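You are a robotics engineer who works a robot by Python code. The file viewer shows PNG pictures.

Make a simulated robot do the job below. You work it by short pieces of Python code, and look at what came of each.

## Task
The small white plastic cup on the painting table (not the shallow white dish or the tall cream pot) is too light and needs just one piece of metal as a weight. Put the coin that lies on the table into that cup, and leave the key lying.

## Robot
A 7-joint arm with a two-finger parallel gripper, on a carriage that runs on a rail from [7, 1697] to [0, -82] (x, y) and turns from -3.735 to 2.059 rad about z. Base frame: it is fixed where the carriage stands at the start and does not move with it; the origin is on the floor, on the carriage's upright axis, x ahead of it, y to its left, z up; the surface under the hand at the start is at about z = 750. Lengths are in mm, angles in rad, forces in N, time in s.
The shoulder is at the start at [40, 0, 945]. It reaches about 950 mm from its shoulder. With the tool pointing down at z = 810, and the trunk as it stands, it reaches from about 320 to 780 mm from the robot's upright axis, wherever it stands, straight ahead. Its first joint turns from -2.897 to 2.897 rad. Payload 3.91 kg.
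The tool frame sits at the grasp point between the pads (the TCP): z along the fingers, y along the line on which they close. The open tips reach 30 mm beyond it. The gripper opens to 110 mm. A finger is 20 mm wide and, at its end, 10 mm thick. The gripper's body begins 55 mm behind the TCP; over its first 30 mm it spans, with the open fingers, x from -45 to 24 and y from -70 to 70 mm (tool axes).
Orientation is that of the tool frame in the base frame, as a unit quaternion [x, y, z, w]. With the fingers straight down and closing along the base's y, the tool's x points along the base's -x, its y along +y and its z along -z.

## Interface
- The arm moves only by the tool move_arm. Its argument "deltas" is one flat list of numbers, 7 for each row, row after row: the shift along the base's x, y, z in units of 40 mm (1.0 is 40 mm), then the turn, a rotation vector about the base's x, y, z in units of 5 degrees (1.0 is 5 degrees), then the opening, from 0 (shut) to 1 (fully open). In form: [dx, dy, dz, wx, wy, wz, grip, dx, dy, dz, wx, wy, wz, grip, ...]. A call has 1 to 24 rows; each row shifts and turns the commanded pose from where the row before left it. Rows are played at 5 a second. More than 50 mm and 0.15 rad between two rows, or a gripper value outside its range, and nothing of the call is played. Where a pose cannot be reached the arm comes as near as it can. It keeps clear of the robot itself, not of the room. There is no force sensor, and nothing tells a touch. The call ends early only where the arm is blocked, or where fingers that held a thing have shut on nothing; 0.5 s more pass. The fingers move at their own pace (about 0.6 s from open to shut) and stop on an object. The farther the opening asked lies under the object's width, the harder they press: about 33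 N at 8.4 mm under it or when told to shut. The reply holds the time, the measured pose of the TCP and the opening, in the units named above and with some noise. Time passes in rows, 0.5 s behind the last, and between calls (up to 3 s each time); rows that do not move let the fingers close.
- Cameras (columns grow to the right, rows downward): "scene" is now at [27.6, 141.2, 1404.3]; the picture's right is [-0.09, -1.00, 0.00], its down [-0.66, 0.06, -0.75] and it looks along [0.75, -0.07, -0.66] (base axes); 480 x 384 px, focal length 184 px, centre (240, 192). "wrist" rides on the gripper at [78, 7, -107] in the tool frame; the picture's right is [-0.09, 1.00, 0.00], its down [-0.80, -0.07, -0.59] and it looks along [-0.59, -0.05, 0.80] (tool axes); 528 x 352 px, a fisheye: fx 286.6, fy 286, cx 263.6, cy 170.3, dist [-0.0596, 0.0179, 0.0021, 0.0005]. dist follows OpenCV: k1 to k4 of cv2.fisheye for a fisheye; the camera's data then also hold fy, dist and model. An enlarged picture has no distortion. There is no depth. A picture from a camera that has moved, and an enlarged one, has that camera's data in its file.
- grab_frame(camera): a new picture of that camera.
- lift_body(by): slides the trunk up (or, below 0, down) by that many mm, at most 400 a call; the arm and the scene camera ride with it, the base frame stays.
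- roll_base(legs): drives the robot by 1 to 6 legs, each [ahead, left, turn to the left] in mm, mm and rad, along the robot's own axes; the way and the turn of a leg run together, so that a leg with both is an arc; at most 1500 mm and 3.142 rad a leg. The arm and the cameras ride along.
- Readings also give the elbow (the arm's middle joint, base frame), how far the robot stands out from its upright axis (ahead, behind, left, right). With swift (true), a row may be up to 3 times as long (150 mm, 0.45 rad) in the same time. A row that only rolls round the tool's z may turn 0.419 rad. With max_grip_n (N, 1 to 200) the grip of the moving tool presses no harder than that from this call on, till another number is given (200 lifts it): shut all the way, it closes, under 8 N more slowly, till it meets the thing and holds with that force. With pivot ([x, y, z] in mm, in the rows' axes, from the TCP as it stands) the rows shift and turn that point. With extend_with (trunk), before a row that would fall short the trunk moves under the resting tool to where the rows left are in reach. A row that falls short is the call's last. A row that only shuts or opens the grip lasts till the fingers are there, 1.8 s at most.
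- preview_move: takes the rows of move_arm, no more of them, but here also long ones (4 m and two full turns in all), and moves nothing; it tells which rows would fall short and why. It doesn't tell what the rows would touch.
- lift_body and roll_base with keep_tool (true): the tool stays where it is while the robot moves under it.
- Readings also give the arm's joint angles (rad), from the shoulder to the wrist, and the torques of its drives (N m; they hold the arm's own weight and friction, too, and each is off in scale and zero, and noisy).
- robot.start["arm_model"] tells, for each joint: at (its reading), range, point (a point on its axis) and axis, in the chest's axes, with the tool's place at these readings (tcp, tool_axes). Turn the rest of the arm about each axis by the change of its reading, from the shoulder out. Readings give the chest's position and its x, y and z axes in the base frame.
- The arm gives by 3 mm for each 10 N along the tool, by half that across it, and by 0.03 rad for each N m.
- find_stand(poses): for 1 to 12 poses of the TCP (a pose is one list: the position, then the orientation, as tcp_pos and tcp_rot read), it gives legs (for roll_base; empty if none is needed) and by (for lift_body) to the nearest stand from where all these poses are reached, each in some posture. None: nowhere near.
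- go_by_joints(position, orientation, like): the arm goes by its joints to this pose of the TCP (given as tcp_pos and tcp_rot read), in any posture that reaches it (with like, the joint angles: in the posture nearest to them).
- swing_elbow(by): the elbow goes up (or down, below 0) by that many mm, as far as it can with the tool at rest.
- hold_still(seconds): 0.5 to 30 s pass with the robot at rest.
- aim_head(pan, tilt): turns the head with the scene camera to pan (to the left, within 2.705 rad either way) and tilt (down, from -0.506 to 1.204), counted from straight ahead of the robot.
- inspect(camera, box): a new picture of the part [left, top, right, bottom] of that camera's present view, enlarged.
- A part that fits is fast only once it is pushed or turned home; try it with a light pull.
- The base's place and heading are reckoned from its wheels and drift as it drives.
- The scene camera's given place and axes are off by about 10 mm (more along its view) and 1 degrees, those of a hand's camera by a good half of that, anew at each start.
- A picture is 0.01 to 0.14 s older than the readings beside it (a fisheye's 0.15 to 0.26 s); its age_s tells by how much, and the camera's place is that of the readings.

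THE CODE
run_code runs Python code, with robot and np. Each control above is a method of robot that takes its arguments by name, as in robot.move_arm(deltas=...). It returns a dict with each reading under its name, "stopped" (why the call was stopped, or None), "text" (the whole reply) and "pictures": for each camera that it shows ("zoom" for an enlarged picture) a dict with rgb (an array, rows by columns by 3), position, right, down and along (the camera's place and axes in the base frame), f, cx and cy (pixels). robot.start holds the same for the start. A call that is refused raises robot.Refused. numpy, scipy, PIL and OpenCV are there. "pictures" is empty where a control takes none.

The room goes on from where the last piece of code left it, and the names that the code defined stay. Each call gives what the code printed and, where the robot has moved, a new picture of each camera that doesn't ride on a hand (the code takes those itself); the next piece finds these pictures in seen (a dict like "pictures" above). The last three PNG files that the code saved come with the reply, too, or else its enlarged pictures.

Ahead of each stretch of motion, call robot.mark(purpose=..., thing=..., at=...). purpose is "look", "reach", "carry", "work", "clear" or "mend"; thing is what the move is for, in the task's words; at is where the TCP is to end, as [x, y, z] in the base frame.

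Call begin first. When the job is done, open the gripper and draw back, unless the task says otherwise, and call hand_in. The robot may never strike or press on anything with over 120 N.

Request:
begin()

```text
The code runs in /workdir/runs/start0.
time: 0.0
tcp_pos: [500.5, -24.1, 1048.8]
tcp_rot: [0.0, 1.0, 0.0, -0.001]
gripper_width: 110.0
joint angles: [-0.054, 0.176, -0.124, 1.663, 0.023, 1.304, -0.073]
joint torques: [0.73, -12.43, -0.18, -7.55, 0.01, 0.11, 0.02]
elbow: [143.3, 0.4, 1315.6]
trunk travel left (down, up): [-390.0, 200.0]
robot x, y, heading: [2.1, -2.6, 0.006]
stands out: [545.0, 209.0, 1908.0, 293.0]
chest position: [0.3, 0.8, 945.4]
chest axes: [[1.0, 0.0, 0.0], [0.0, 1.0, 0.0], [0.0, 0.0, 1.0]]
head pan, tilt: [-0.093, 0.721]
at 0 s; pictures: scene
```

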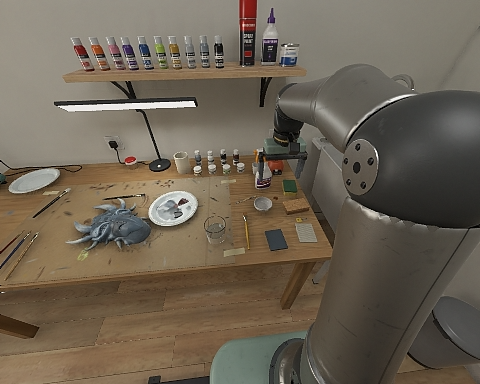

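```python
from PIL import Image
print(robot.start.keys())
print(robot.start['arm_model'])
for k,v in robot.start['pictures'].items():
    print(k,{a:b for a,b in v.items() if a!='rgb'})
r=robot.inspect(camera='scene',box=[160,130,340,274])
Image.fromarray(r['pictures']['zoom']['rgb']).save('a.png')
print(r['text'], r['pictures']['zoom']['rgb'].shape)
r=robot.inspect(camera='scene',box=[225,175,315,247])
Image.fromarray(r['pictures']['zoom']['rgb']).save('b.png')
zs=r['pictures']['zoom']
print({a:b for a,b in zs.items() if a!='rgb'})
r=robot.grab_frame(camera='wrist')
w0=r['pictures']['wrist']
print({a:b for a,b in w0.items() if a!='rgb'})
Image.fromarray(w0['rgb']).resize((1056,704),Image.LANCZOS).save('c.png')
```

```text
dict_keys(['stopped', 'text', 'time', 'tcp_pos', 'tcp_rot', 'gripper_width', 'joint angles', 'joint torques', 'elbow', 'trunk travel left (down, up)', 'robot x, y, heading', 'stands out', 'chest position', 'chest axes', 'head pan, tilt', 'pictures', 'arm_model'])
{'at': [-0.05463, 0.1761, -0.12409, 1.66365, 0.02251, 1.30324, -0.07365], 'range': [[-2.86234, 2.86234], [-1.46608, 2.05949], [-2.56563, 2.56563], [0.03491, 2.56563], [-2.86234, 2.86234], [-2.00713, 2.00713], [-3.00197, 3.00197]], 'point': [[40.0, 0.0, -160.0], [40.0, 0.0, 0.0], [59.9, 1.1, 112.2], [143.6, 1.0, 367.6], [264.4, -7.1, 373.5], [499.9, -24.4, 308.8], [499.9, -24.4, 238.8]], 'axis': [[0.0, 0.0, -1.0], [-0.0546, 0.9985, 0.0], [0.1749, 0.0096, 0.9845], [0.0675, 0.9975, -0.0217], [0.9618, -0.0708, -0.2644], [0.0734, 0.9973, 0.0001], [0.0, 0.0001, -1.0]], 'slides': [False, False, False, False, False, False, False], 'tcp': [499.9, -24.4, 103.8], 'tool_axes': [[-1.0, -0.0001, 0.0], [-0.0001, 1.0, 0.0001], [0.0, 0.0001, -1.0]]}
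scene {'position': array([  27.6,  141.2, 1404.3]), 'right': array([-0.0921, -0.9958,  0.    ]), 'down': array([-0.6574,  0.0608, -0.7511]), 'along': array([ 0.7479, -0.0691, -0.6602]), 'f': 184.2, 'cx': 240.0, 'cy': 192.0, 'age_s': 0.096}
wrist {'position': array([ 422.7,  -15.8, 1155. ]), 'right': array([0.0874, 0.9961, 0.001 ]), 'down': array([ 0.801 , -0.0709,  0.5945]), 'along': array([ 0.5923, -0.0512, -0.8041]), 'f': 286.6, 'cx': 263.6, 'cy': 170.3, 'fy': 286.0, 'dist': array([-0.0596,  0.0179,  0.0021,  0.0005]), 'model': 'fisheye', 'age_s': 0.184}
2.67 times; it has an f, cx and cy of its own (384, 480, 3)
{'position': array([  27.6,  141.2, 1404.3]), 'right': array([-0.0921, -0.9958,  0.    ]), 'down': array([-0.6574,  0.0608, -0.7511]), 'along': array([ 0.7479, -0.0691, -0.6602]), 'f': 982.2, 'cx': 80.0, 'cy': 90.7, 'age_s': 0.096}
{'position': array([ 422.7,  -15.8, 1155. ]), 'right': array([0.0874, 0.9961, 0.001 ]), 'down': array([ 0.801 , -0.0709,  0.5945]), 'along': array([ 0.5923, -0.0512, -0.8041]), 'f': 286.6, 'cx': 263.6, 'cy': 170.3, 'fy': 286.0, 'dist': array([-0.0596,  0.0179,  0.0021,  0.0005]), 'model': 'fisheye', 'age_s': 0.184}
at 0 s; pictures: a.png, b.png, c.png
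```

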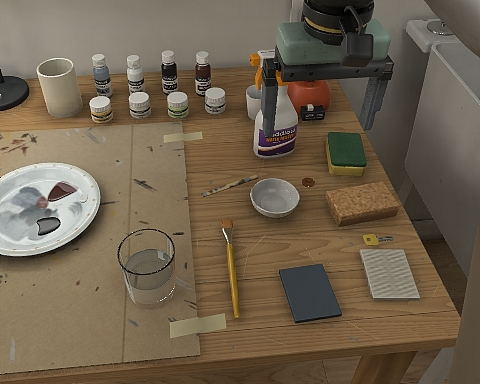

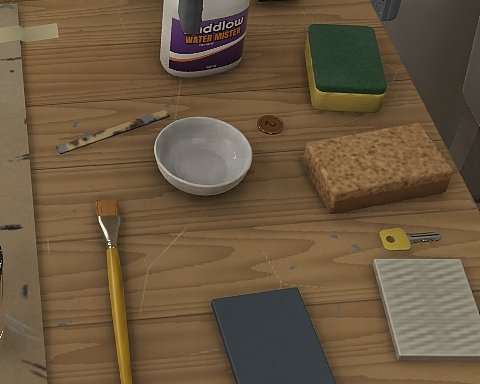

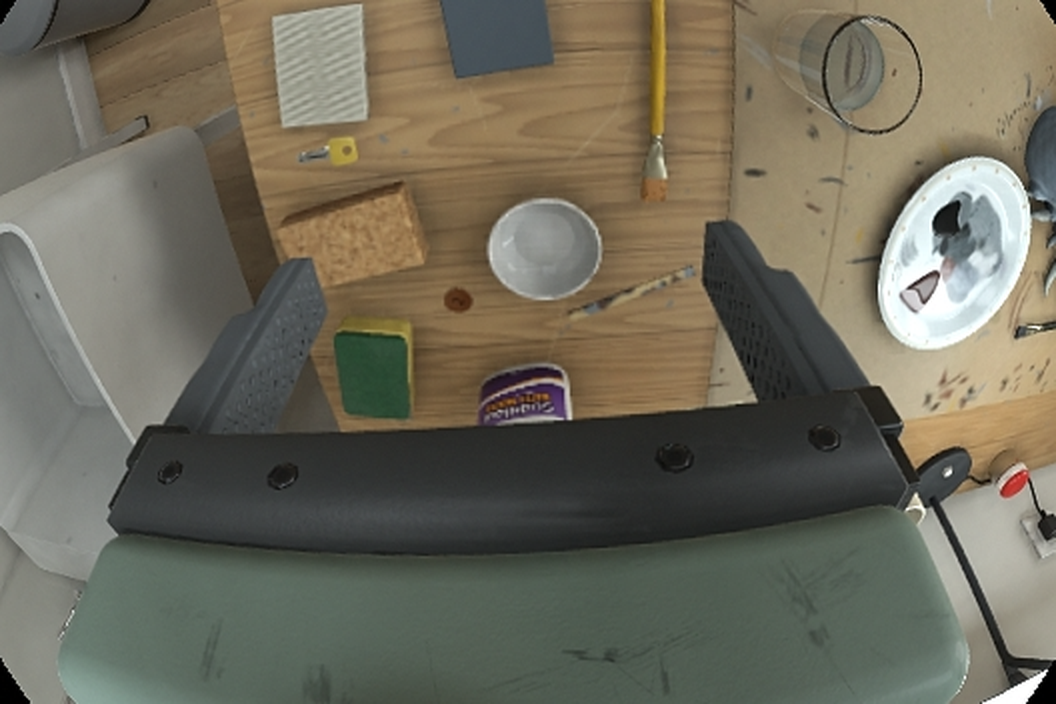

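```python
import cv2
def ray(p,u,v):
    if p.get('model')=='fisheye':
        K=np.array([[p['f'],0,p['cx']],[0,p['fy'],p['cy']],[0,0,1]])
        x,y=cv2.fisheye.undistortPoints(np.array([[[u,v]]],float),K,np.array(p['dist']))[0,0]
    else:
        x=(u-p['cx'])/p['f']; y=(v-p['cy'])/p.get('fy',p['f'])
    d=x*np.array(p['right'])+y*np.array(p['down'])+np.array(p['along'])
    return np.array(p['position']),d/np.linalg.norm(d)
def onz(p,u,v,z):
    o,d=ray(p,u,v); return o+d*(z-o[2])/d[2]
def tri(*rs):
    A=np.zeros((3,3));b=np.zeros(3)
    for o,d in rs:
        M=np.eye(3)-np.outer(d,d);A+=M;b+=M@o
    x=np.linalg.solve(A,b)
    return x,[np.linalg.norm(np.cross(x-o,d)) for o,d in rs]
def proj(p,X):
    X=np.array(X,float)-p['position']
    c=np.array([X@p['right'],X@p['down'],X@p['along']])
    if p.get('model')=='fisheye':
        K=np.array([[p['f'],0,p['cx']],[0,p['fy'],p['cy']],[0,0,1]])
        return cv2.fisheye.distortPoints(np.array([[c[:2]/c[2]]]),K,np.array(p['dist']))[0,0]
    return np.array([p['cx']+p['f']*c[0]/c[2],p['cy']+p.get('fy',p['f'])*c[1]/c[2]])
def zoom(cam,box,name=None,s=2):
    z=robot.inspect(camera=cam,box=box)['pictures']['zoom']
    if name:
        im=Image.fromarray(z['rgb']); im.resize((im.width*s,im.height*s),Image.LANCZOS).save(name)
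    return z
np.set_printoptions(precision=1,suppress=True)
print('coin',tri(ray(zs,270,124),ray(w0,229,149.6)), onz(zs,270,124,752), onz(w0,229,149.6,752))
print('key hole',tri(ray(zs,390,239),ray(w0,347/2,150/2)))
print('blue corner',tri(ray(zs,299,288),ray(w0,456/2,77/2)))
print('blue corner',tri(ray(zs,212,298),ray(w0,553/2,64/2)))
zc=zoom('scene',[232,140,296,191],'a.png')
zc2=zoom('scene',[200,100,340,212],'b.png')
zw=zoom('wrist',[180,100,320,193],'c.png')
for z in (zc,zc2,zw): print({a:b for a,b in z.items() if a!='rgb'}, z['rgb'].shape)
```

```text
coin (array([629.6, -80.8, 820.7]), [np.float64(1.0800760076558913), np.float64(1.0800760076559055)]) [ 701.  -105.8  752. ] [671.5 -95.3 752. ]
key hole (array([ 518.8, -151. ,  791. ]), [np.float64(4.135077841255523), np.float64(4.135077841255582)])
blue corner (array([479.6, -68. , 789.4]), [np.float64(2.2992095511321247), np.float64(2.2992095511322623)])
blue corner (array([478.8,  -3.2, 784.9]), [np.float64(0.6965949765954547), np.float64(0.6965949765954665)])
{'position': array([  27.6,  141.2, 1404.3]), 'right': array([-0.1, -1. ,  0. ]), 'down': array([-0.7,  0.1, -0.8]), 'along': array([ 0.7, -0.1, -0.7]), 'f': 1381.2, 'cx': 60.0, 'cy': 390.8, 'age_s': 0.096} (384, 480, 3)
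{'position': array([  27.6,  141.2, 1404.3]), 'right': array([-0.1, -1. ,  0. ]), 'down': array([-0.7,  0.1, -0.8]), 'along': array([ 0.7, -0.1, -0.7]), 'f': 631.4, 'cx': 137.1, 'cy': 315.4, 'age_s': 0.096} (384, 480, 3)
{'position': array([ 422.7,  -15.8, 1155. ]), 'right': array([0.1, 1. , 0. ]), 'down': array([ 0.8, -0.1,  0.6]), 'along': array([ 0.6, -0.1, -0.8]), 'f': 1027.2, 'cx': 317.6, 'cy': 355.6, 'age_s': 0.184} (528, 528, 3)
at 0 s; pictures: a.png, b.png, c.png
```

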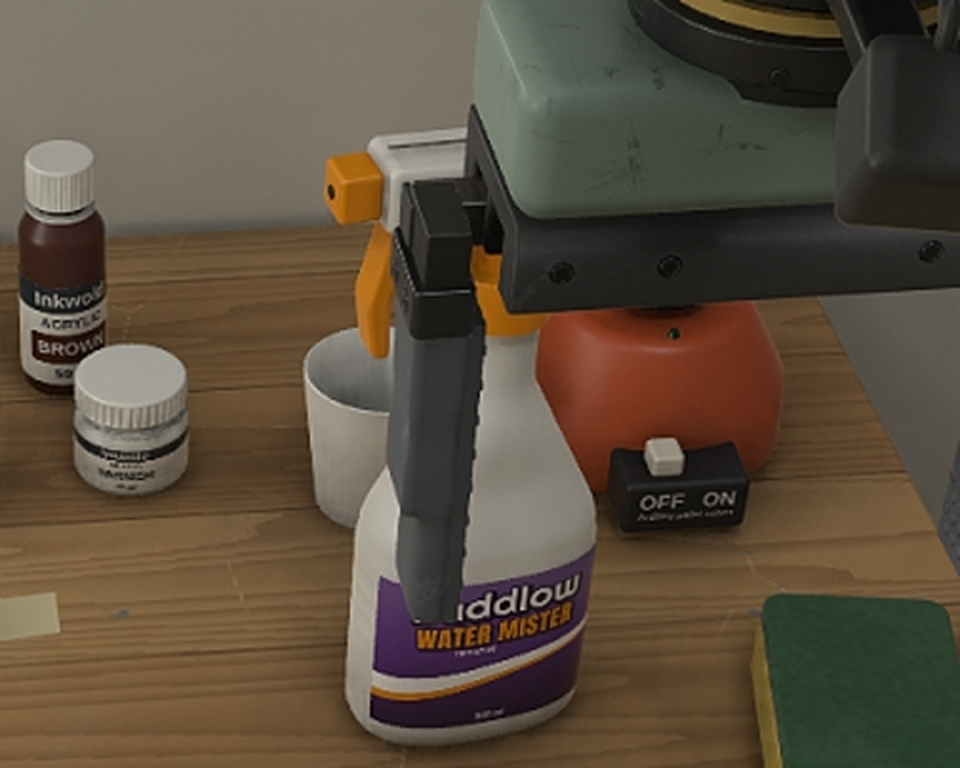

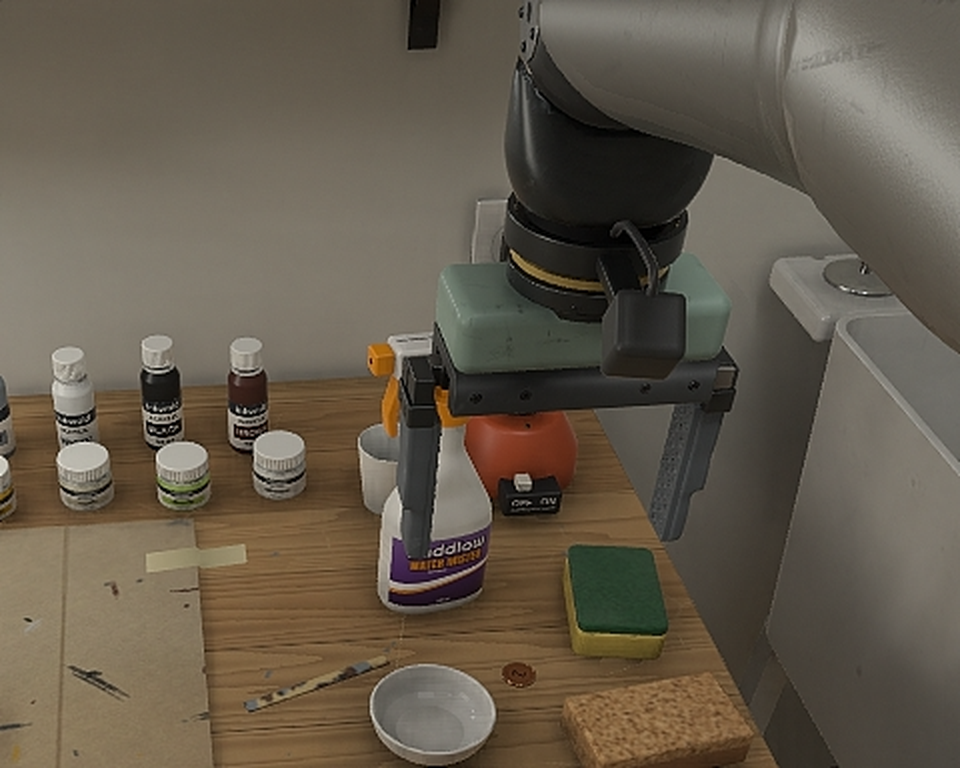

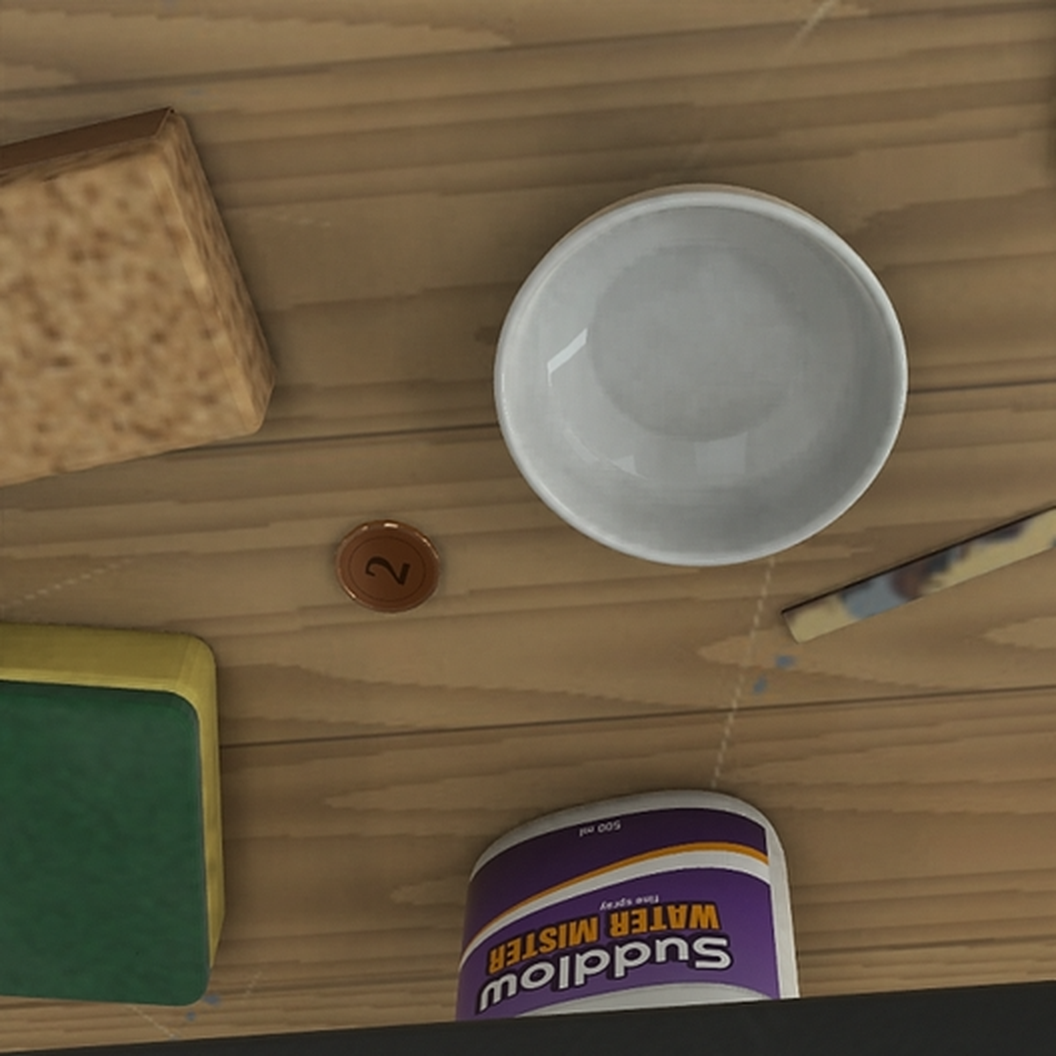

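```python
np.set_printoptions(precision=3,suppress=True)
def ortho(p,x0,x1,y0,y1,z,res=0.5):
    # picture: up = +x, left = +y
    xs=np.arange(x1,x0,-res); ys=np.arange(y1,y0,-res)
    X,Y=np.meshgrid(xs,ys,indexing='ij')
    P=np.stack([X,Y,np.full_like(X,z)],-1)-p['position']
    c=P@np.array([p['right'],p['down'],p['along']]).T
    n=c[...,:2]/c[...,2:]
    if p.get('model')=='fisheye':
        K=np.array([[p['f'],0,p['cx']],[0,p['fy'],p['cy']],[0,0,1]])
        uv=cv2.fisheye.distortPoints(n.reshape(1,-1,2),K,np.array(p['dist'])).reshape(n.shape)
    else:
        uv=n*p['f']+[p['cx'],p['cy']]
    return cv2.remap(p['rgb'],uv[...,0].astype('f4'),uv[...,1].astype('f4'),cv2.INTER_CUBIC)
zsh=zoom('scene',[190,0,330,112],'a.png')
zfl=zoom('wrist',[70,110,190,230],'b.png')
zfr=zoom('wrist',[335,95,455,215],'c.png')
for z in (zsh,zfl,zfr): print({a:b for a,b in z.items() if a!='rgb'}, z['rgb'].shape)
```

```text
{'position': array([  27.6,  141.2, 1404.3]), 'right': array([-0.092, -0.996,  0.   ]), 'down': array([-0.657,  0.061, -0.751]), 'along': array([ 0.748, -0.069, -0.66 ]), 'f': 631.4, 'cx': 171.4, 'cy': 658.3, 'age_s': 0.096} (384, 480, 3)
{'position': array([ 422.7,  -15.8, 1155. ]), 'right': array([0.087, 0.996, 0.001]), 'down': array([ 0.801, -0.071,  0.595]), 'along': array([ 0.592, -0.051, -0.804]), 'f': 903.2, 'cx': 766.1, 'cy': 265.1, 'age_s': 0.184} (528, 528, 3)
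{'position': array([ 422.7,  -15.8, 1155. ]), 'right': array([0.087, 0.996, 0.001]), 'down': array([ 0.801, -0.071,  0.595]), 'along': array([ 0.592, -0.051, -0.804]), 'f': 896.0, 'cx': -229.5, 'cy': 326.6, 'age_s': 0.184} (528, 528, 3)
at 0 s; pictures: a.png, b.png, c.png
```

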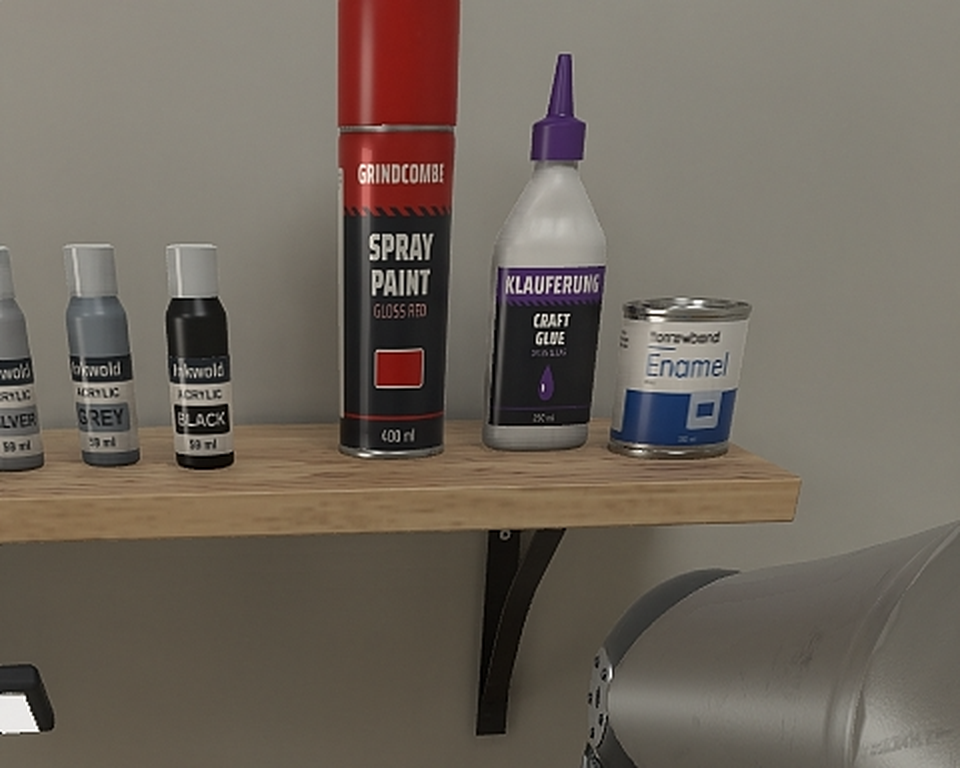

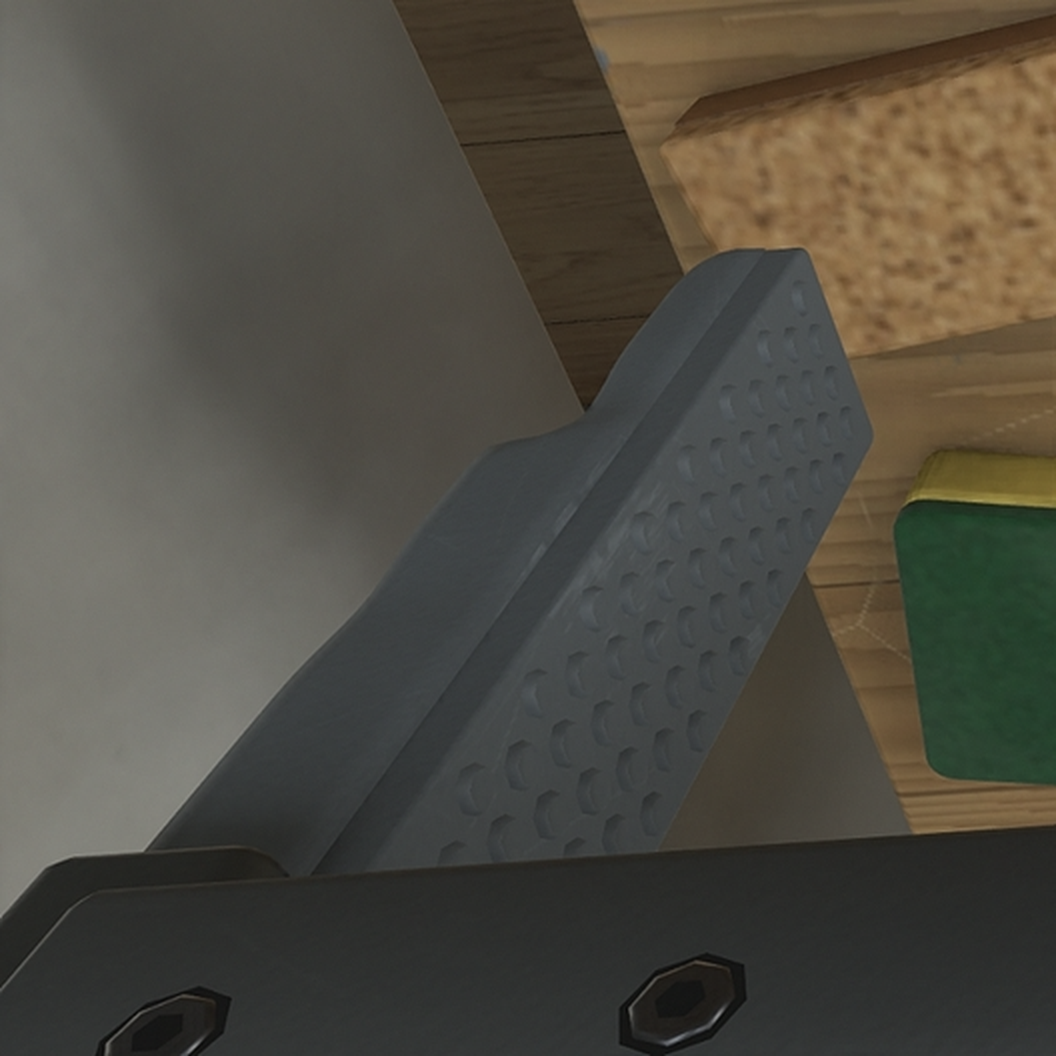

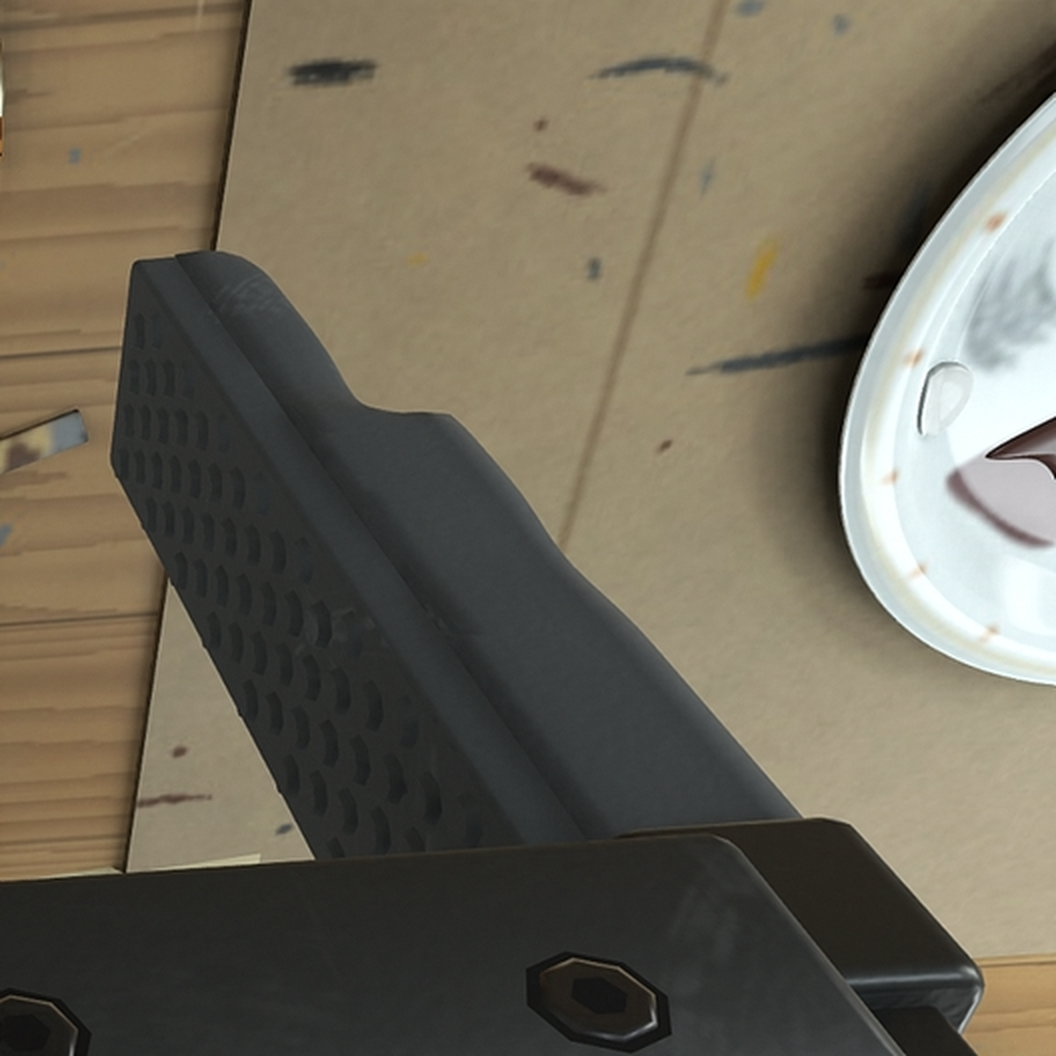

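```python
from scipy.spatial.transform import Rotation as Rot
T0=np.array(robot.start['tcp_pos']);R0=Rot.from_quat(robot.start['tcp_rot'])
for z,y in((zfl,-55),(zfr,55)):
    for x in(10,-10):
        print(x,y,proj(z,T0+R0.apply([x,y,30]))*2+0.5)
for y in (-55,55,65,-65):
    for x in (10,-10):
        print('scene',x,y,proj(zc2,T0+R0.apply([x,y,30]))*2+.5)
zS=zoom('scene',[190,160,330,272])
zW=zoom('wrist',[110,0,420,215])
a=ortho(zS,420,850,-280,280,750,0.7);b=ortho(zW,420,850,-280,280,750,0.7)
Image.fromarray(a).save('a.png');Image.fromarray(b).save('b.png')
Image.fromarray((a//2+b//2)).save('c.png')
```

```text
10 -55 [855.959 268.232]
-10 -55 [923.919 462.552]
10 55 [178.076 288.441]
-10 55 [150.241 495.866]
scene 10 -55 [637.105 573.619]
scene -10 -55 [624.81  548.731]
scene 10 55 [414.229 586.783]
scene -10 55 [407.142 561.275]
scene 10 65 [393.691 587.996]
scene -10 65 [387.091 562.43 ]
scene 10 -65 [657.094 572.439]
scene -10 -65 [644.339 547.605]
at 0 s; pictures: a.png, b.png, c.png
```

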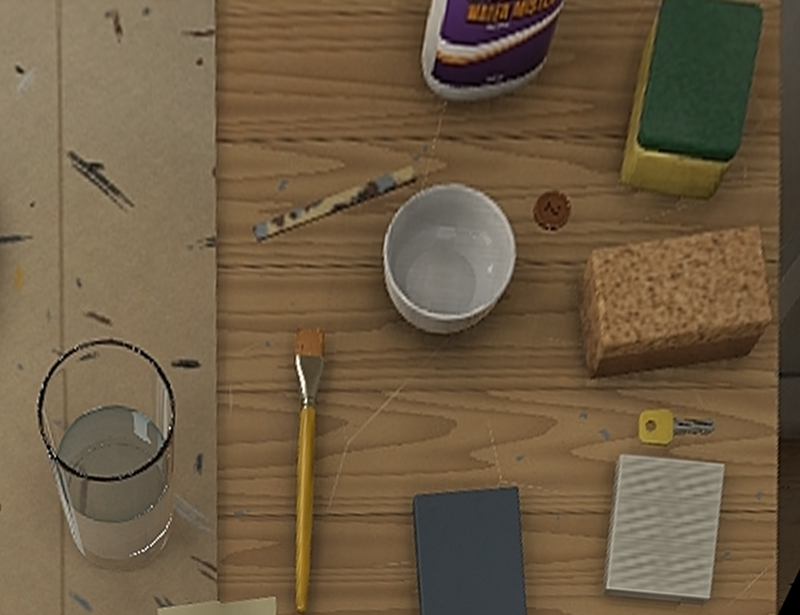

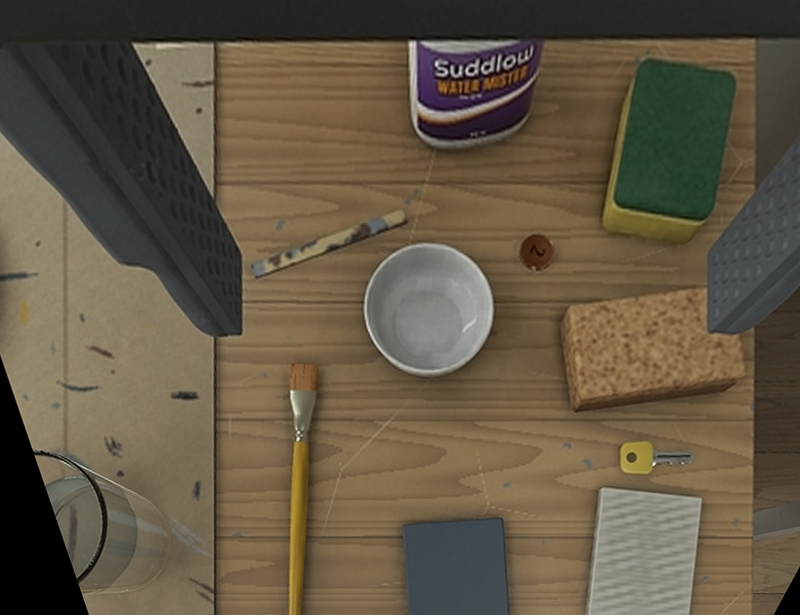

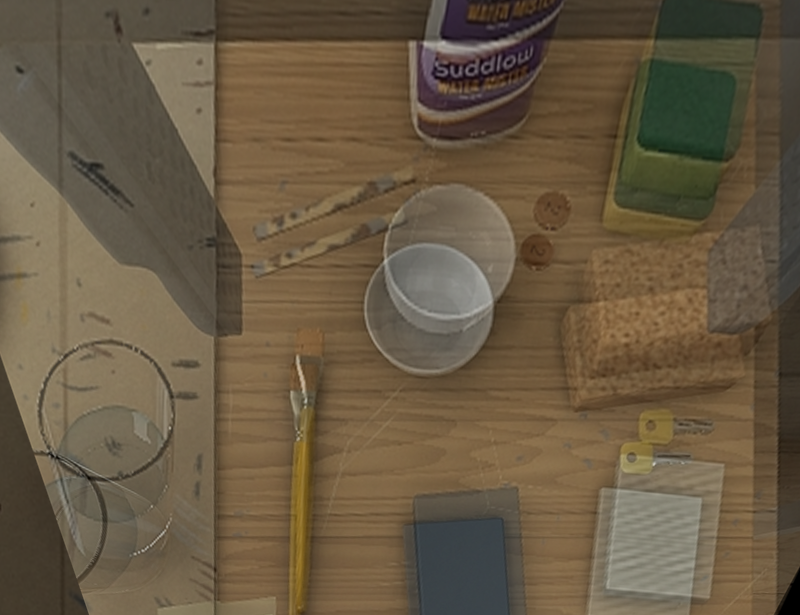

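```python
from scipy.optimize import least_squares
pa=np.array([(552,210),(651,426),(605,434),(584,415),(760,496),(186,363),(97,317),(199,463),(282,185),(347,441),(429,149),(79,283),(19,275)],float)
pb=np.array([(537,251),(631,457),(587,464),(567,445),(736,523),(185,395),(100,351),(197,490),(279,224),(342,469),(418,192),(83,318),(25,312)],float)
dz=np.array([2,2,0,0,0,1.5,1.5,1.5,0,0,0,1.5,1.5])
def o2w(q): return np.c_[850-q[:,1]*.7,280-q[:,0]*.7,np.full(len(q),750.)]
uS=np.array([proj(zS,X) for X in o2w(pa)]);uW=np.array([proj(zW,X) for X in o2w(pb)])
def corr(p,e):
    # e: shift (mm) and turn (deg) in the camera's axes
    M=np.array([p['right'],p['down'],p['along']]).T
    q=dict(p);q['position']=np.array(p['position'])+M@e[:3]
    M2=M@Rot.from_rotvec(np.radians(e[3:6])).as_matrix()
    q['right'],q['down'],q['along']=M2.T
    return q
zg=zoom('scene',[250,150,310,198],'a.png')
fing=[(zfl,(10,-55,30),(807,249)),(zfl,(-10,-55,30),(876,439)),(zfr,(10,55,30),(133,260)),(zfr,(-10,55,30),(110,468))]
fingS=[(zc,(10,55,30),(461,623)),(zc2,(10,-55,30),(661,541))]
def res(x):
    eS,eW,h=x[:6],x[6:12],x[12]
    r=list(eS/[8,8,15,1,1,1])+list(eW/[5,5,8,.6,.6,.6])+[(h-750)/6]
    S=corr(zS,eS);W=corr(zW,eW)
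    for s,w,d in zip(uS,uW,dz):
        r+=list((onz(S,*s,h+d)-onz(W,*w,h+d))[:2]/0.8)
    for z,P,uv in fing: r+=list((proj(corr(z,eW),T0+R0.apply(P))*2+.5-uv)/4)
    for z,P,uv in fingS: r+=list((proj(corr(z,eS),T0+R0.apply(P))*2+.5-uv)/4)
    return np.array(r)
s=least_squares(res,np.r_[np.zeros(12),750]);print(s.x,s.fun);print(np.sqrt(np.diag(np.linalg.inv(s.jac.T@s.jac))))
eS,eW,H=s.x[:6],s.x[6:12],s.x[12]
print('coin',onz(corr(zS,eS),*uS[0],H+2),onz(corr(zW,eW),*uW[0],H+2))
Z=corr(zc,eS)
for n,uv in dict(bottle_front=(450,744),bottle_l=(347,705),bottle_r=(578,690),cup_base_l=(315,500),cup_base_f=(358,527),wall=(200,232),wall2=(20,243),jar=(130,495),sw=(680,530)).items():
    print(n,onz(Z,uv[0]/2,uv[1]/2,H))
zcup=zoom('scene',[244,146,284,178],'b.png')
```

```text
[ -4.566   7.733  22.682  -0.496  -0.014   0.331   3.298   1.143   0.534
  -0.356   0.18    0.276 753.071] [-0.571  0.967  1.512 -0.496 -0.014  0.331  0.66   0.229  0.067 -0.593
  0.3    0.46   0.512 -0.259  1.148 -0.132 -0.481  0.779 -0.634  0.087
 -0.421 -0.012 -0.994  0.226  0.038  0.3    0.081 -0.101 -0.025 -1.379
  0.717  0.314  1.779 -0.149 -0.486 -0.286  0.101  1.305 -0.471 -0.29
 -0.899  0.662  0.64  -0.053 -0.238 -0.421  0.155 -0.48  -1.115 -0.057
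  0.186]
[3.22  3.173 4.976 0.3   0.312 0.141 0.85  1.118 0.487 0.402 0.272 0.157
 4.007]
coin [675.941 -89.685 755.071] [676.148 -90.603 755.071]
bottle_front [749.737 -35.86  753.071]
bottle_l [774.092  -3.568 753.071]
bottle_r [773.967 -86.428 753.071]
cup_base_l [896.563 -10.468 753.071]
cup_base_f [877.632 -24.196 753.071]
wall [1099.432   10.309  753.071]
wall2 [1098.344   89.784  753.071]
jar [907.103  60.281 753.071]
sw [ 863.281 -145.729  753.071]
at 0 s; pictures: a.png, b.png
```

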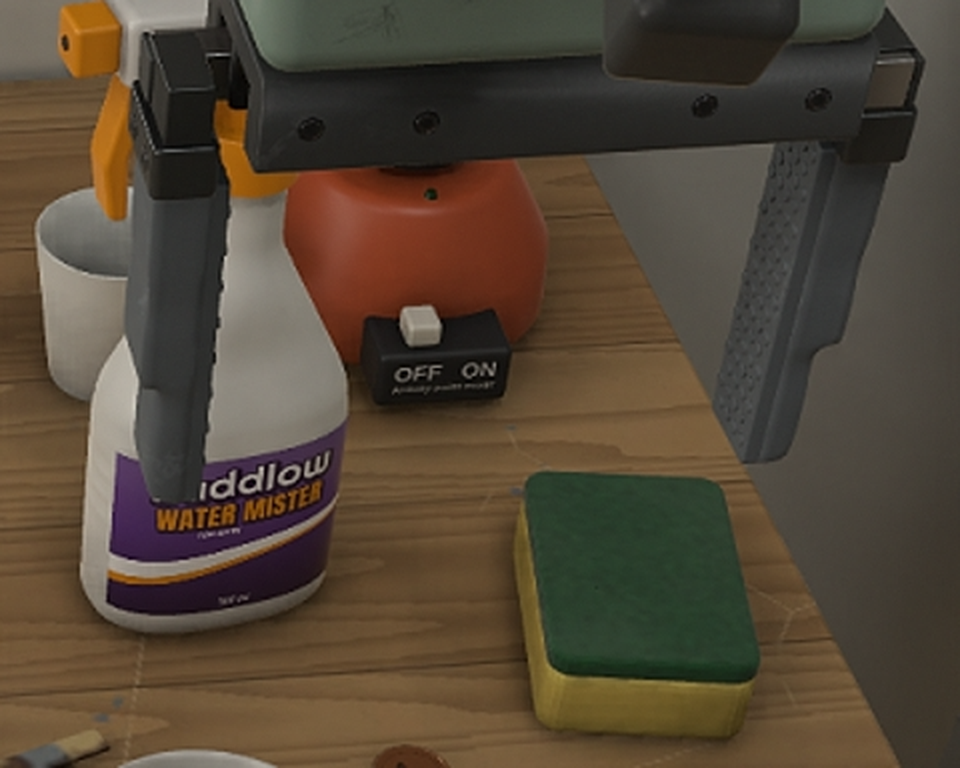

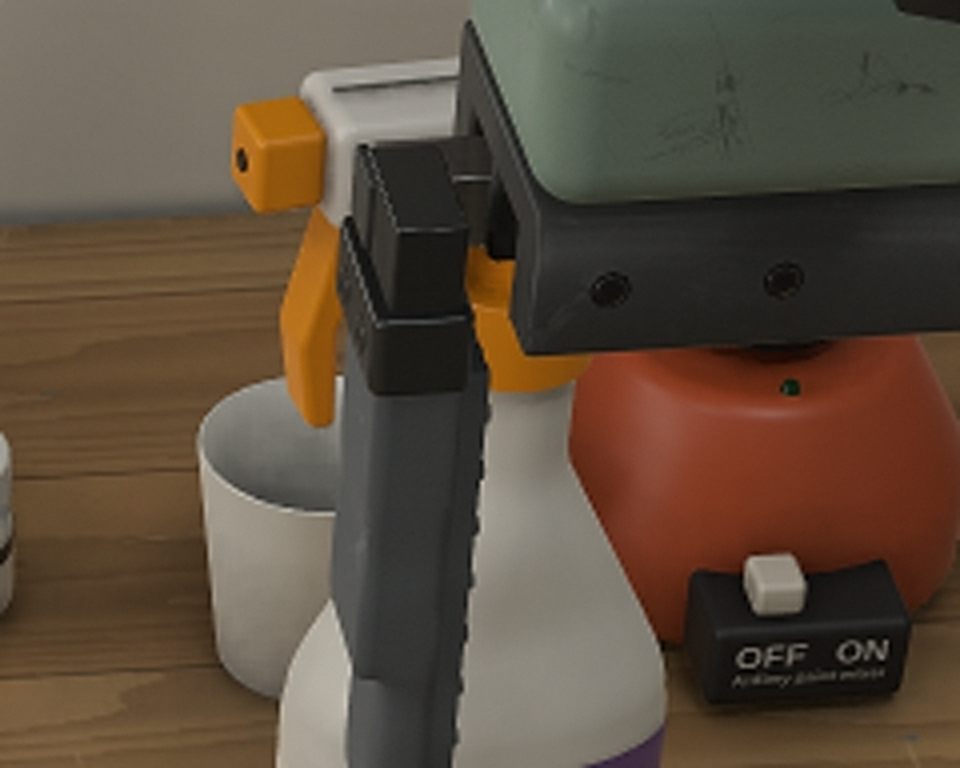

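```python
np.set_printoptions(precision=1,suppress=True)
def onx(p,u,v,x):
    o,d=ray(p,u,v); return o+d*(x-o[0])/d[0]
h2=lambda u,v:((u-.5)/2,(v-.5)/2)
Z=corr(zcup,eS)
for n,uv in dict(nozzle=(242,160),headtop=(400,70),trigger_end=(320,425),neck=(530,390),shoulder=(665,690)).items(): print(n,onx(Z,*h2(*uv),772))
for n,uv in dict(rim_l=(197,440),rim_f=(325,512),rim_b=(310,377)).items():
    print(n,[onz(Z,*h2(*uv),z) for z in (810,820,830)])
print('base l',onz(Z,*h2(218,650),H),onz(Z,*h2(275,698),H))
for n,uv in dict(mix_top=(770,345),mix_l=(570,440),mix_r=(955,500)).items(): print(n,onx(Z,*h2(*uv),925))
W=corr(zw,eW);S=corr(zs,eS)
print('dish',tri(ray(W,*h2(701,374)),ray(S,203,151)))
for z in (775,785): print([onz(W,*h2(*uv),z) for uv in((495,378),(907,372),(700,184),(702,565))])
print('cork corner',tri(ray(W,*h2(258,432)),ray(S,304,141)),onz(W,*h2(275,385),H))
print('sponge corner',onz(W,*h2(212,640),H),onz(W,*h2(190,700),H+28))
print('coin edges',[onz(W,*h2(*uv),H+2) for uv in((337,567),(440,567),(388,523),(388,612))])
Z=corr(zsh,eS)
b=onx(Z,*h2(600,420),1102);print('shelf back',b); f=onz(Z,*h2(800,478),b[2]);print('front',f,onx(Z,*h2(795,520),f[0]))
print('bracket',onx(Z,*h2(490,733),1100))
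S0=corr(robot.start['pictures']['scene'],eS)
print('lamp base',onz(S0,160,165,H+10),[onx(S0,197,102,x) for x in (650,750,850)])
zl=zoom('scene',[40,80,220,224],'a.png')
za=zoom('scene',[250,50,420,186],'b.png')
Image.fromarray(ortho(corr(zw,eW),600,780,-180,20,H,0.25)).save('c.png')
```

```text
nozzle [772.   12.1 959.5]
headtop [772.  -16.9 976.7]
trigger_end [772.   -6.3 899.2]
neck [772.  -48.1 904.6]
shoulder [772.  -83.8 828.3]
rim_l [array([903.5,  -4.5, 810. ]), array([888.5,  -1.9, 820. ]), array([873.4,   0.7, 830. ])]
rim_f [array([871.1, -29.3, 810. ]), array([856.6, -26.2, 820. ]), array([842.1, -23.2, 830. ])]
rim_b [array([927.6, -35.2, 810. ]), array([912.1, -32. , 820. ]), array([896.6, -28.9, 830. ])]
base l [898.1 -11.1 753.1] [877.5 -21.7 753.1]
mix_top [ 925.  -145.8  813.4]
mix_l [925.  -99.5 789.6]
mix_r [ 925.  -198.5  765.4]
dish (array([617.5, -14. , 785.9]), [np.float64(0.5192872650331974), np.float64(0.5192872650330324)])
[array([619.8, -56.9, 775. ]), array([626.3,  27.8, 775. ]), array([581.9, -11.8, 775. ]), array([669.4, -17.6, 775. ])]
[array([614.7, -55.7, 785. ]), array([621. ,  26.7, 785. ]), array([577.7, -11.8, 785. ]), array([662.9, -17.5, 785. ])]
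cork corner (array([ 624.1, -105. ,  782.4]), [np.float64(1.1319926704685719), np.float64(1.1319926704685448)]) [ 628.3 -107.4  753.1]
sponge corner [ 693.7 -135.5  753.1] [ 690.8 -135.4  781.1]
coin edges [array([ 674.9, -101.8,  755.1]), array([677.1, -78.2, 755.1]), array([664.3, -88.2, 755.1]), array([688.4, -92.1, 755.1])]
shelf back [1102.  -138.5 1260.7]
front [ 855.1 -191.1 1260.7] [ 855.1 -193.1 1240.4]
bracket [1100.   -75.  1054.2]
lamp base [1024.   540.3  763.1] [array([ 650. ,  218.2, 1214.6]), array([ 750. ,  230.3, 1186.9]), array([ 850. ,  242.3, 1159.2])]
at 0 s; pictures: a.png, b.png, c.png
```

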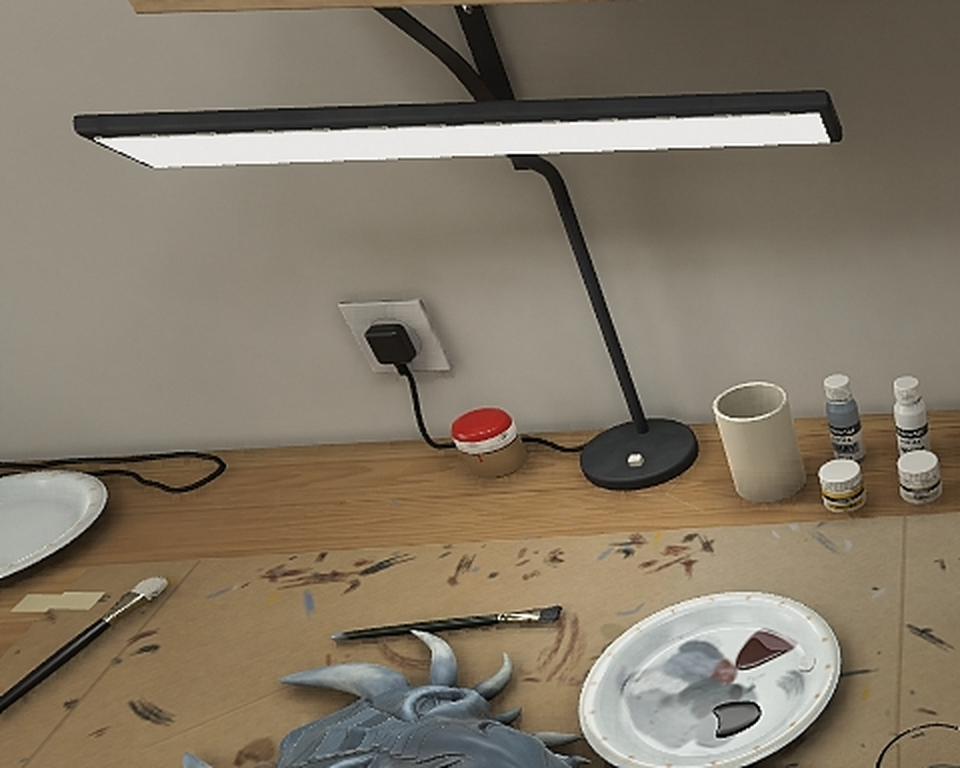

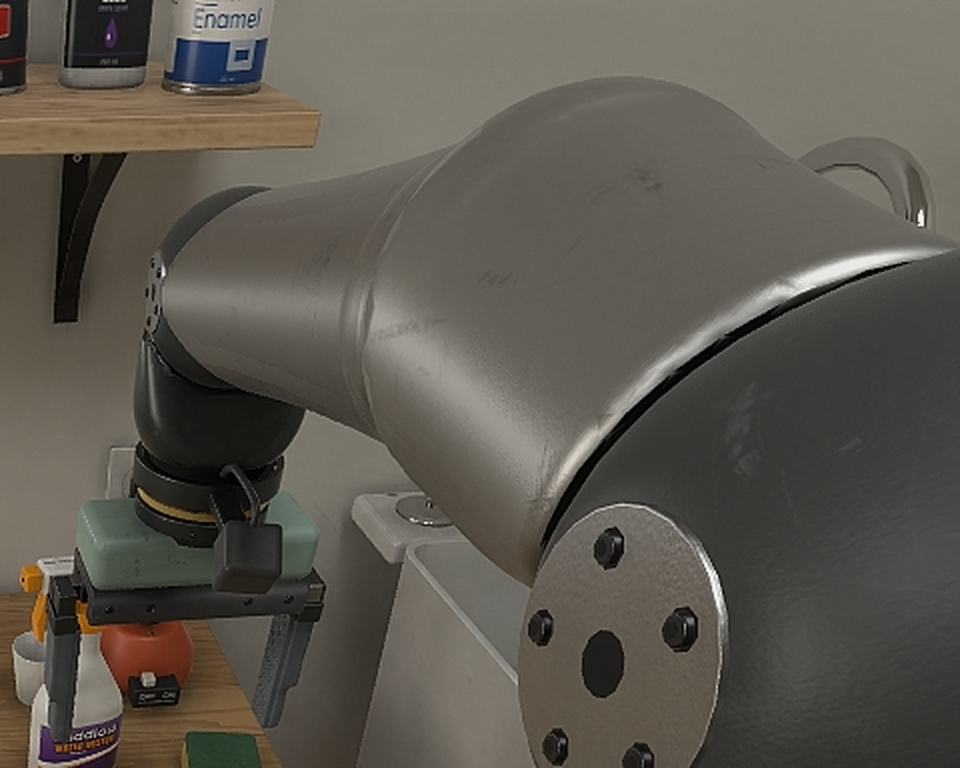

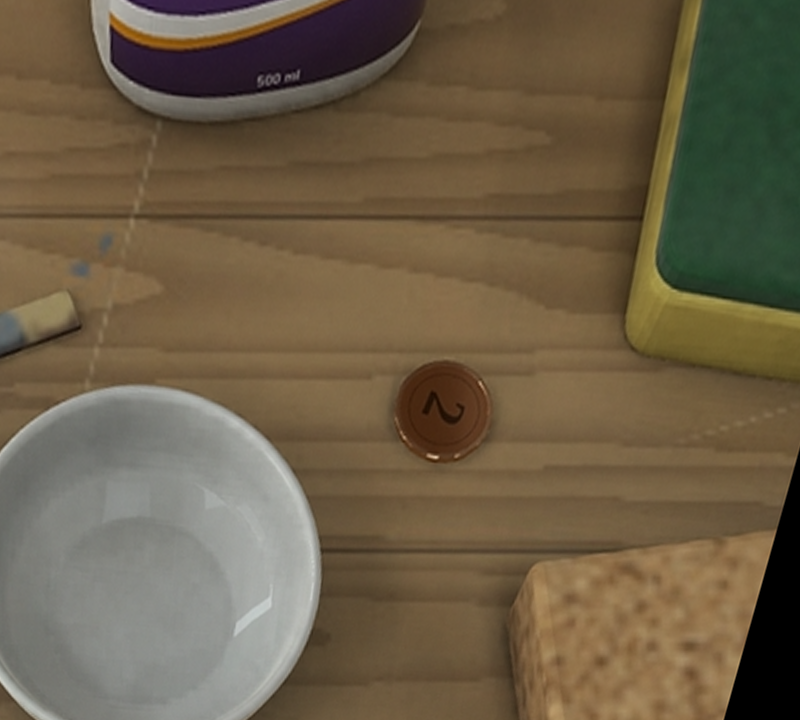

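```python
am=robot.start['arm_model']
def fk(q,chest=np.array([0.3,.8,945.4])):
    R=Rot.identity();t=np.zeros(3);pts=[]
    for i in range(7):
        p=np.array(am['point'][i]);a=np.array(am['axis'][i]);Ri=Rot.from_rotvec(a*(q[i]-am['at'][i]))
        pts.append(R.apply(p)+t+chest)
        t=R.apply(p-Ri.apply(p))+t;R=R*Ri
    return R.apply(am['tcp'])+t+chest,R*Rot.from_matrix(np.array(am['tool_axes']).T),pts
for q4 in (0.035,.2,.3,.4,.5,.6):
    q=list(am['at']);q[3]=q4;_,_,p=fk(q);print(q4,np.linalg.norm(p[5]-p[1]))
def boxpts(x,y,z,st=8):
    g=[np.linspace(a,b,max(2,int((b-a)/st)+1)) for a,b in (x,y,z)]
    P=np.stack(np.meshgrid(*g,indexing='ij'),-1)
    m=np.ones(P.shape[:3],bool);m[1:-1,1:-1,1:-1]=False
    return P[m]
def cyl(c,rx,ry,z0,z1,rot=0,st=8,rx1=None,ry1=None):
    out=[];n=max(2,int((z1-z0)/st)+1)
    for k in np.linspace(0,1,n):
        a=np.linspace(0,2*np.pi,28,endpoint=False)
        ax=rx+((rx1 or rx)-rx)*k;ay=ry+((ry1 or ry)-ry)*k
        P=Rot.from_euler('z',rot,degrees=True).apply(np.c_[ax*np.cos(a),ay*np.sin(a),0*a])
        out.append(P+[c[0],c[1],z0+(z1-z0)*k])
    return np.vstack(out)
def hand(w):
    f=np.vstack([boxpts((-10,10),(w/2,w/2+10),(0,30),5),boxpts((-10,10),(-w/2-10,-w/2),(0,30),5),boxpts((-10,10),(-w/2-17,w/2+17),(-55,0))])
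    b=np.vstack([boxpts((-45,24),(-67,67),(-118,-55)),cyl((0,0),47,47,-255,-118),boxpts((60,108),(-12,26),(-140,-95))])
    return f,b
from scipy.spatial import cKDTree
Rb=Rot.from_euler('z',12,degrees=True)
bottle=np.vstack([cyl((777,-46),27,43,753,832,12),cyl((777,-46),27,43,832,900,12,rx1=15,ry1=15),cyl((777,-46),17,17,900,942),Rb.apply(boxpts((-13,13),(-35,62),(940,980)))+[777,-46,0],Rb.apply(boxpts((-7,7),(30,50),(895,940)))+[777,-46,0]])
other=np.vstack([cyl((925,-148),52,52,753,820),cyl((925,-148),20,20,820,850)]+[cyl((927,y),21,21,753,800) for y in (60,128,193,258)]+[cyl((1000,y),17,17,753,855) for y in (80,145,210,275)]+[cyl((490,195),38,38,753,860),cyl((619,-14),43,43,753,786)])
cup=cyl((899,-33),23,23,753,812,rx1=29,ry1=29)
kb,ko,kc=cKDTree(bottle),cKDTree(other),cKDTree(cup)
Rdown=Rot.from_quat([0,1,0,0])
def ori(T,az,yaw):
    ax=np.array([np.sin(np.radians(az)),-np.cos(np.radians(az)),0])
    return Rot.from_rotvec(ax*np.radians(T))*Rot.from_euler('z',yaw,degrees=True)*Rdown
F,B=hand(34)
def clear(tcp,R):
    f=R.apply(F)+tcp;b=R.apply(B)+tcp;al=np.vstack([f,b])
    wr=tcp+R.apply([0,0,-205])
    return np.array([kb.query(al)[0].min(),ko.query(al)[0].min(),kc.query(al)[0].min(),al[:,2].min()-753,np.linalg.norm(wr-[40,0,945])])
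out=[]
for T in (35,40,45,50,55,60,65):
  for az in (-10,-20,-30,-40,-45,-50,-55):
    for yaw in range(-150,151,15):
        R=ori(T,az,yaw);tcp=np.array([899,-33,824])-R.apply([0,0,30])
        if np.linalg.norm(tcp+R.apply([0,0,-205])-[40,0,945])>736: continue
        out.append(np.r_[T,az,yaw,clear(tcp,R)])
out=np.array(out)
for yaw in range(-150,151,15):
    o=out[out[:,2]==yaw];o=o[np.argsort(-np.minimum(o[:,3],o[:,4]))];print(o[0],o[1])
```

```text
0.035 741.2936176005736
0.2 743.9313596445081
0.3 743.0685143898894
0.4 740.3496601811064
0.5 735.7816077775441
0.6 729.37580069686
[  65.   -50.  -150.     9.1   46.3    0.9   40.   734.1] [  55.   -45.  -150.     7.7   49.1    2.2   47.5  730.3]
[  65.   -50.  -135.    22.    54.1    1.    44.5  734.1] [  60.   -45.  -135.    14.2   55.5    3.    47.6  723.7]
[  65.   -50.  -120.     8.4   38.1    1.9   42.4  734.1] [  60.   -45.  -120.     5.3   58.4    1.5   46.2  723.7]
[  65.   -50.  -105.     3.4   35.6    1.7   44.7  734.1] [  60.   -45.  -105.     3.2   53.8    1.6   46.4  723.7]
[ 65.  -45.  -90.    2.   44.7   1.1  46.9 718.4] [ 65.  -50.  -90.    2.   34.2   1.   41.9 734.1]
[ 65.  -50.  -75.    2.1  50.5   2.9  30.5 734.1] [ 65.  -40.  -75.    1.8  54.3   0.9  37.4 703.9]
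[ 60.  -45.  -60.    3.   50.4   3.   40.5 723.7] [ 65.  -50.  -60.    2.9  45.5   2.9  25.5 734.1]
[ 65.  -50.  -45.    6.2  38.    2.6  24.3 734.1] [ 60.  -40.  -45.    1.6  47.6   2.8  39.4 709.9]
[ 65.  -50.  -30.    6.4  35.1   1.5  23.8 734.1] [ 65.  -45.  -30.    3.3  40.7   1.7  23.2 718.4]
[ 65.  -45.  -15.    3.9  42.2   2.3  27.3 718.4] [ 65.  -50.  -15.    3.7  37.    0.9  30.1 734.1]
[ 65.  -50.    0.   11.   35.7   0.9  42.9 734.1] [ 55.  -45.    0.    5.4  44.3   2.2  49.6 730.3]
[ 65.  -50.   15.   14.2  31.4   1.7  42.7 734.1] [ 55.  -45.   15.   10.8  44.7   0.8  47.8 730.3]
[ 65.  -50.   30.   18.2  34.4   0.9  43.3 734.1] [ 65.  -45.   30.   14.3  39.9   1.5  42.6 718.4]
[ 65.  -40.   45.    5.4  53.    1.   44.5 703.9] [ 60.  -45.   45.    3.   51.2   3.   47.6 723.7]
[ 65.  -40.   60.    1.9  59.2   0.9  40.  703.9] [ 55.  -10.   60.    1.7  49.3   1.1  47.4 669.6]
[ 35.  -20.   75.    1.7  52.5   2.5  55.1 735.9] [ 45.  -20.   75.    1.6  54.9   1.9  51.4 704.7]
[ 65.  -45.   90.    2.   55.6   1.1  35.1 718.4] [ 55.  -40.   90.    1.8  59.3   1.1  48.8 717.4]
[ 65.  -50.  105.    2.4  44.    2.9  44.3 734.1] [ 65.  -30.  105.    1.6  52.4   0.1  35.1 678.9]
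[ 65.  -50.  120.    6.5  34.9   2.9  56.2 734.1] [ 60.  -45.  120.    3.8  48.5   3.   56.6 723.7]
[ 65.  -45.  135.    2.6  37.7   3.6  61.9 718.4] [ 60.  -45.  135.    1.7  42.6   4.2  62.3 723.7]
[ 65.  -50.  150.    2.5  35.2   1.5  47.8 734.1] [ 65.  -40.  150.    1.5  43.    2.9  56.2 703.9]
at 0 s; pictures: none, as the robot has not moved
```

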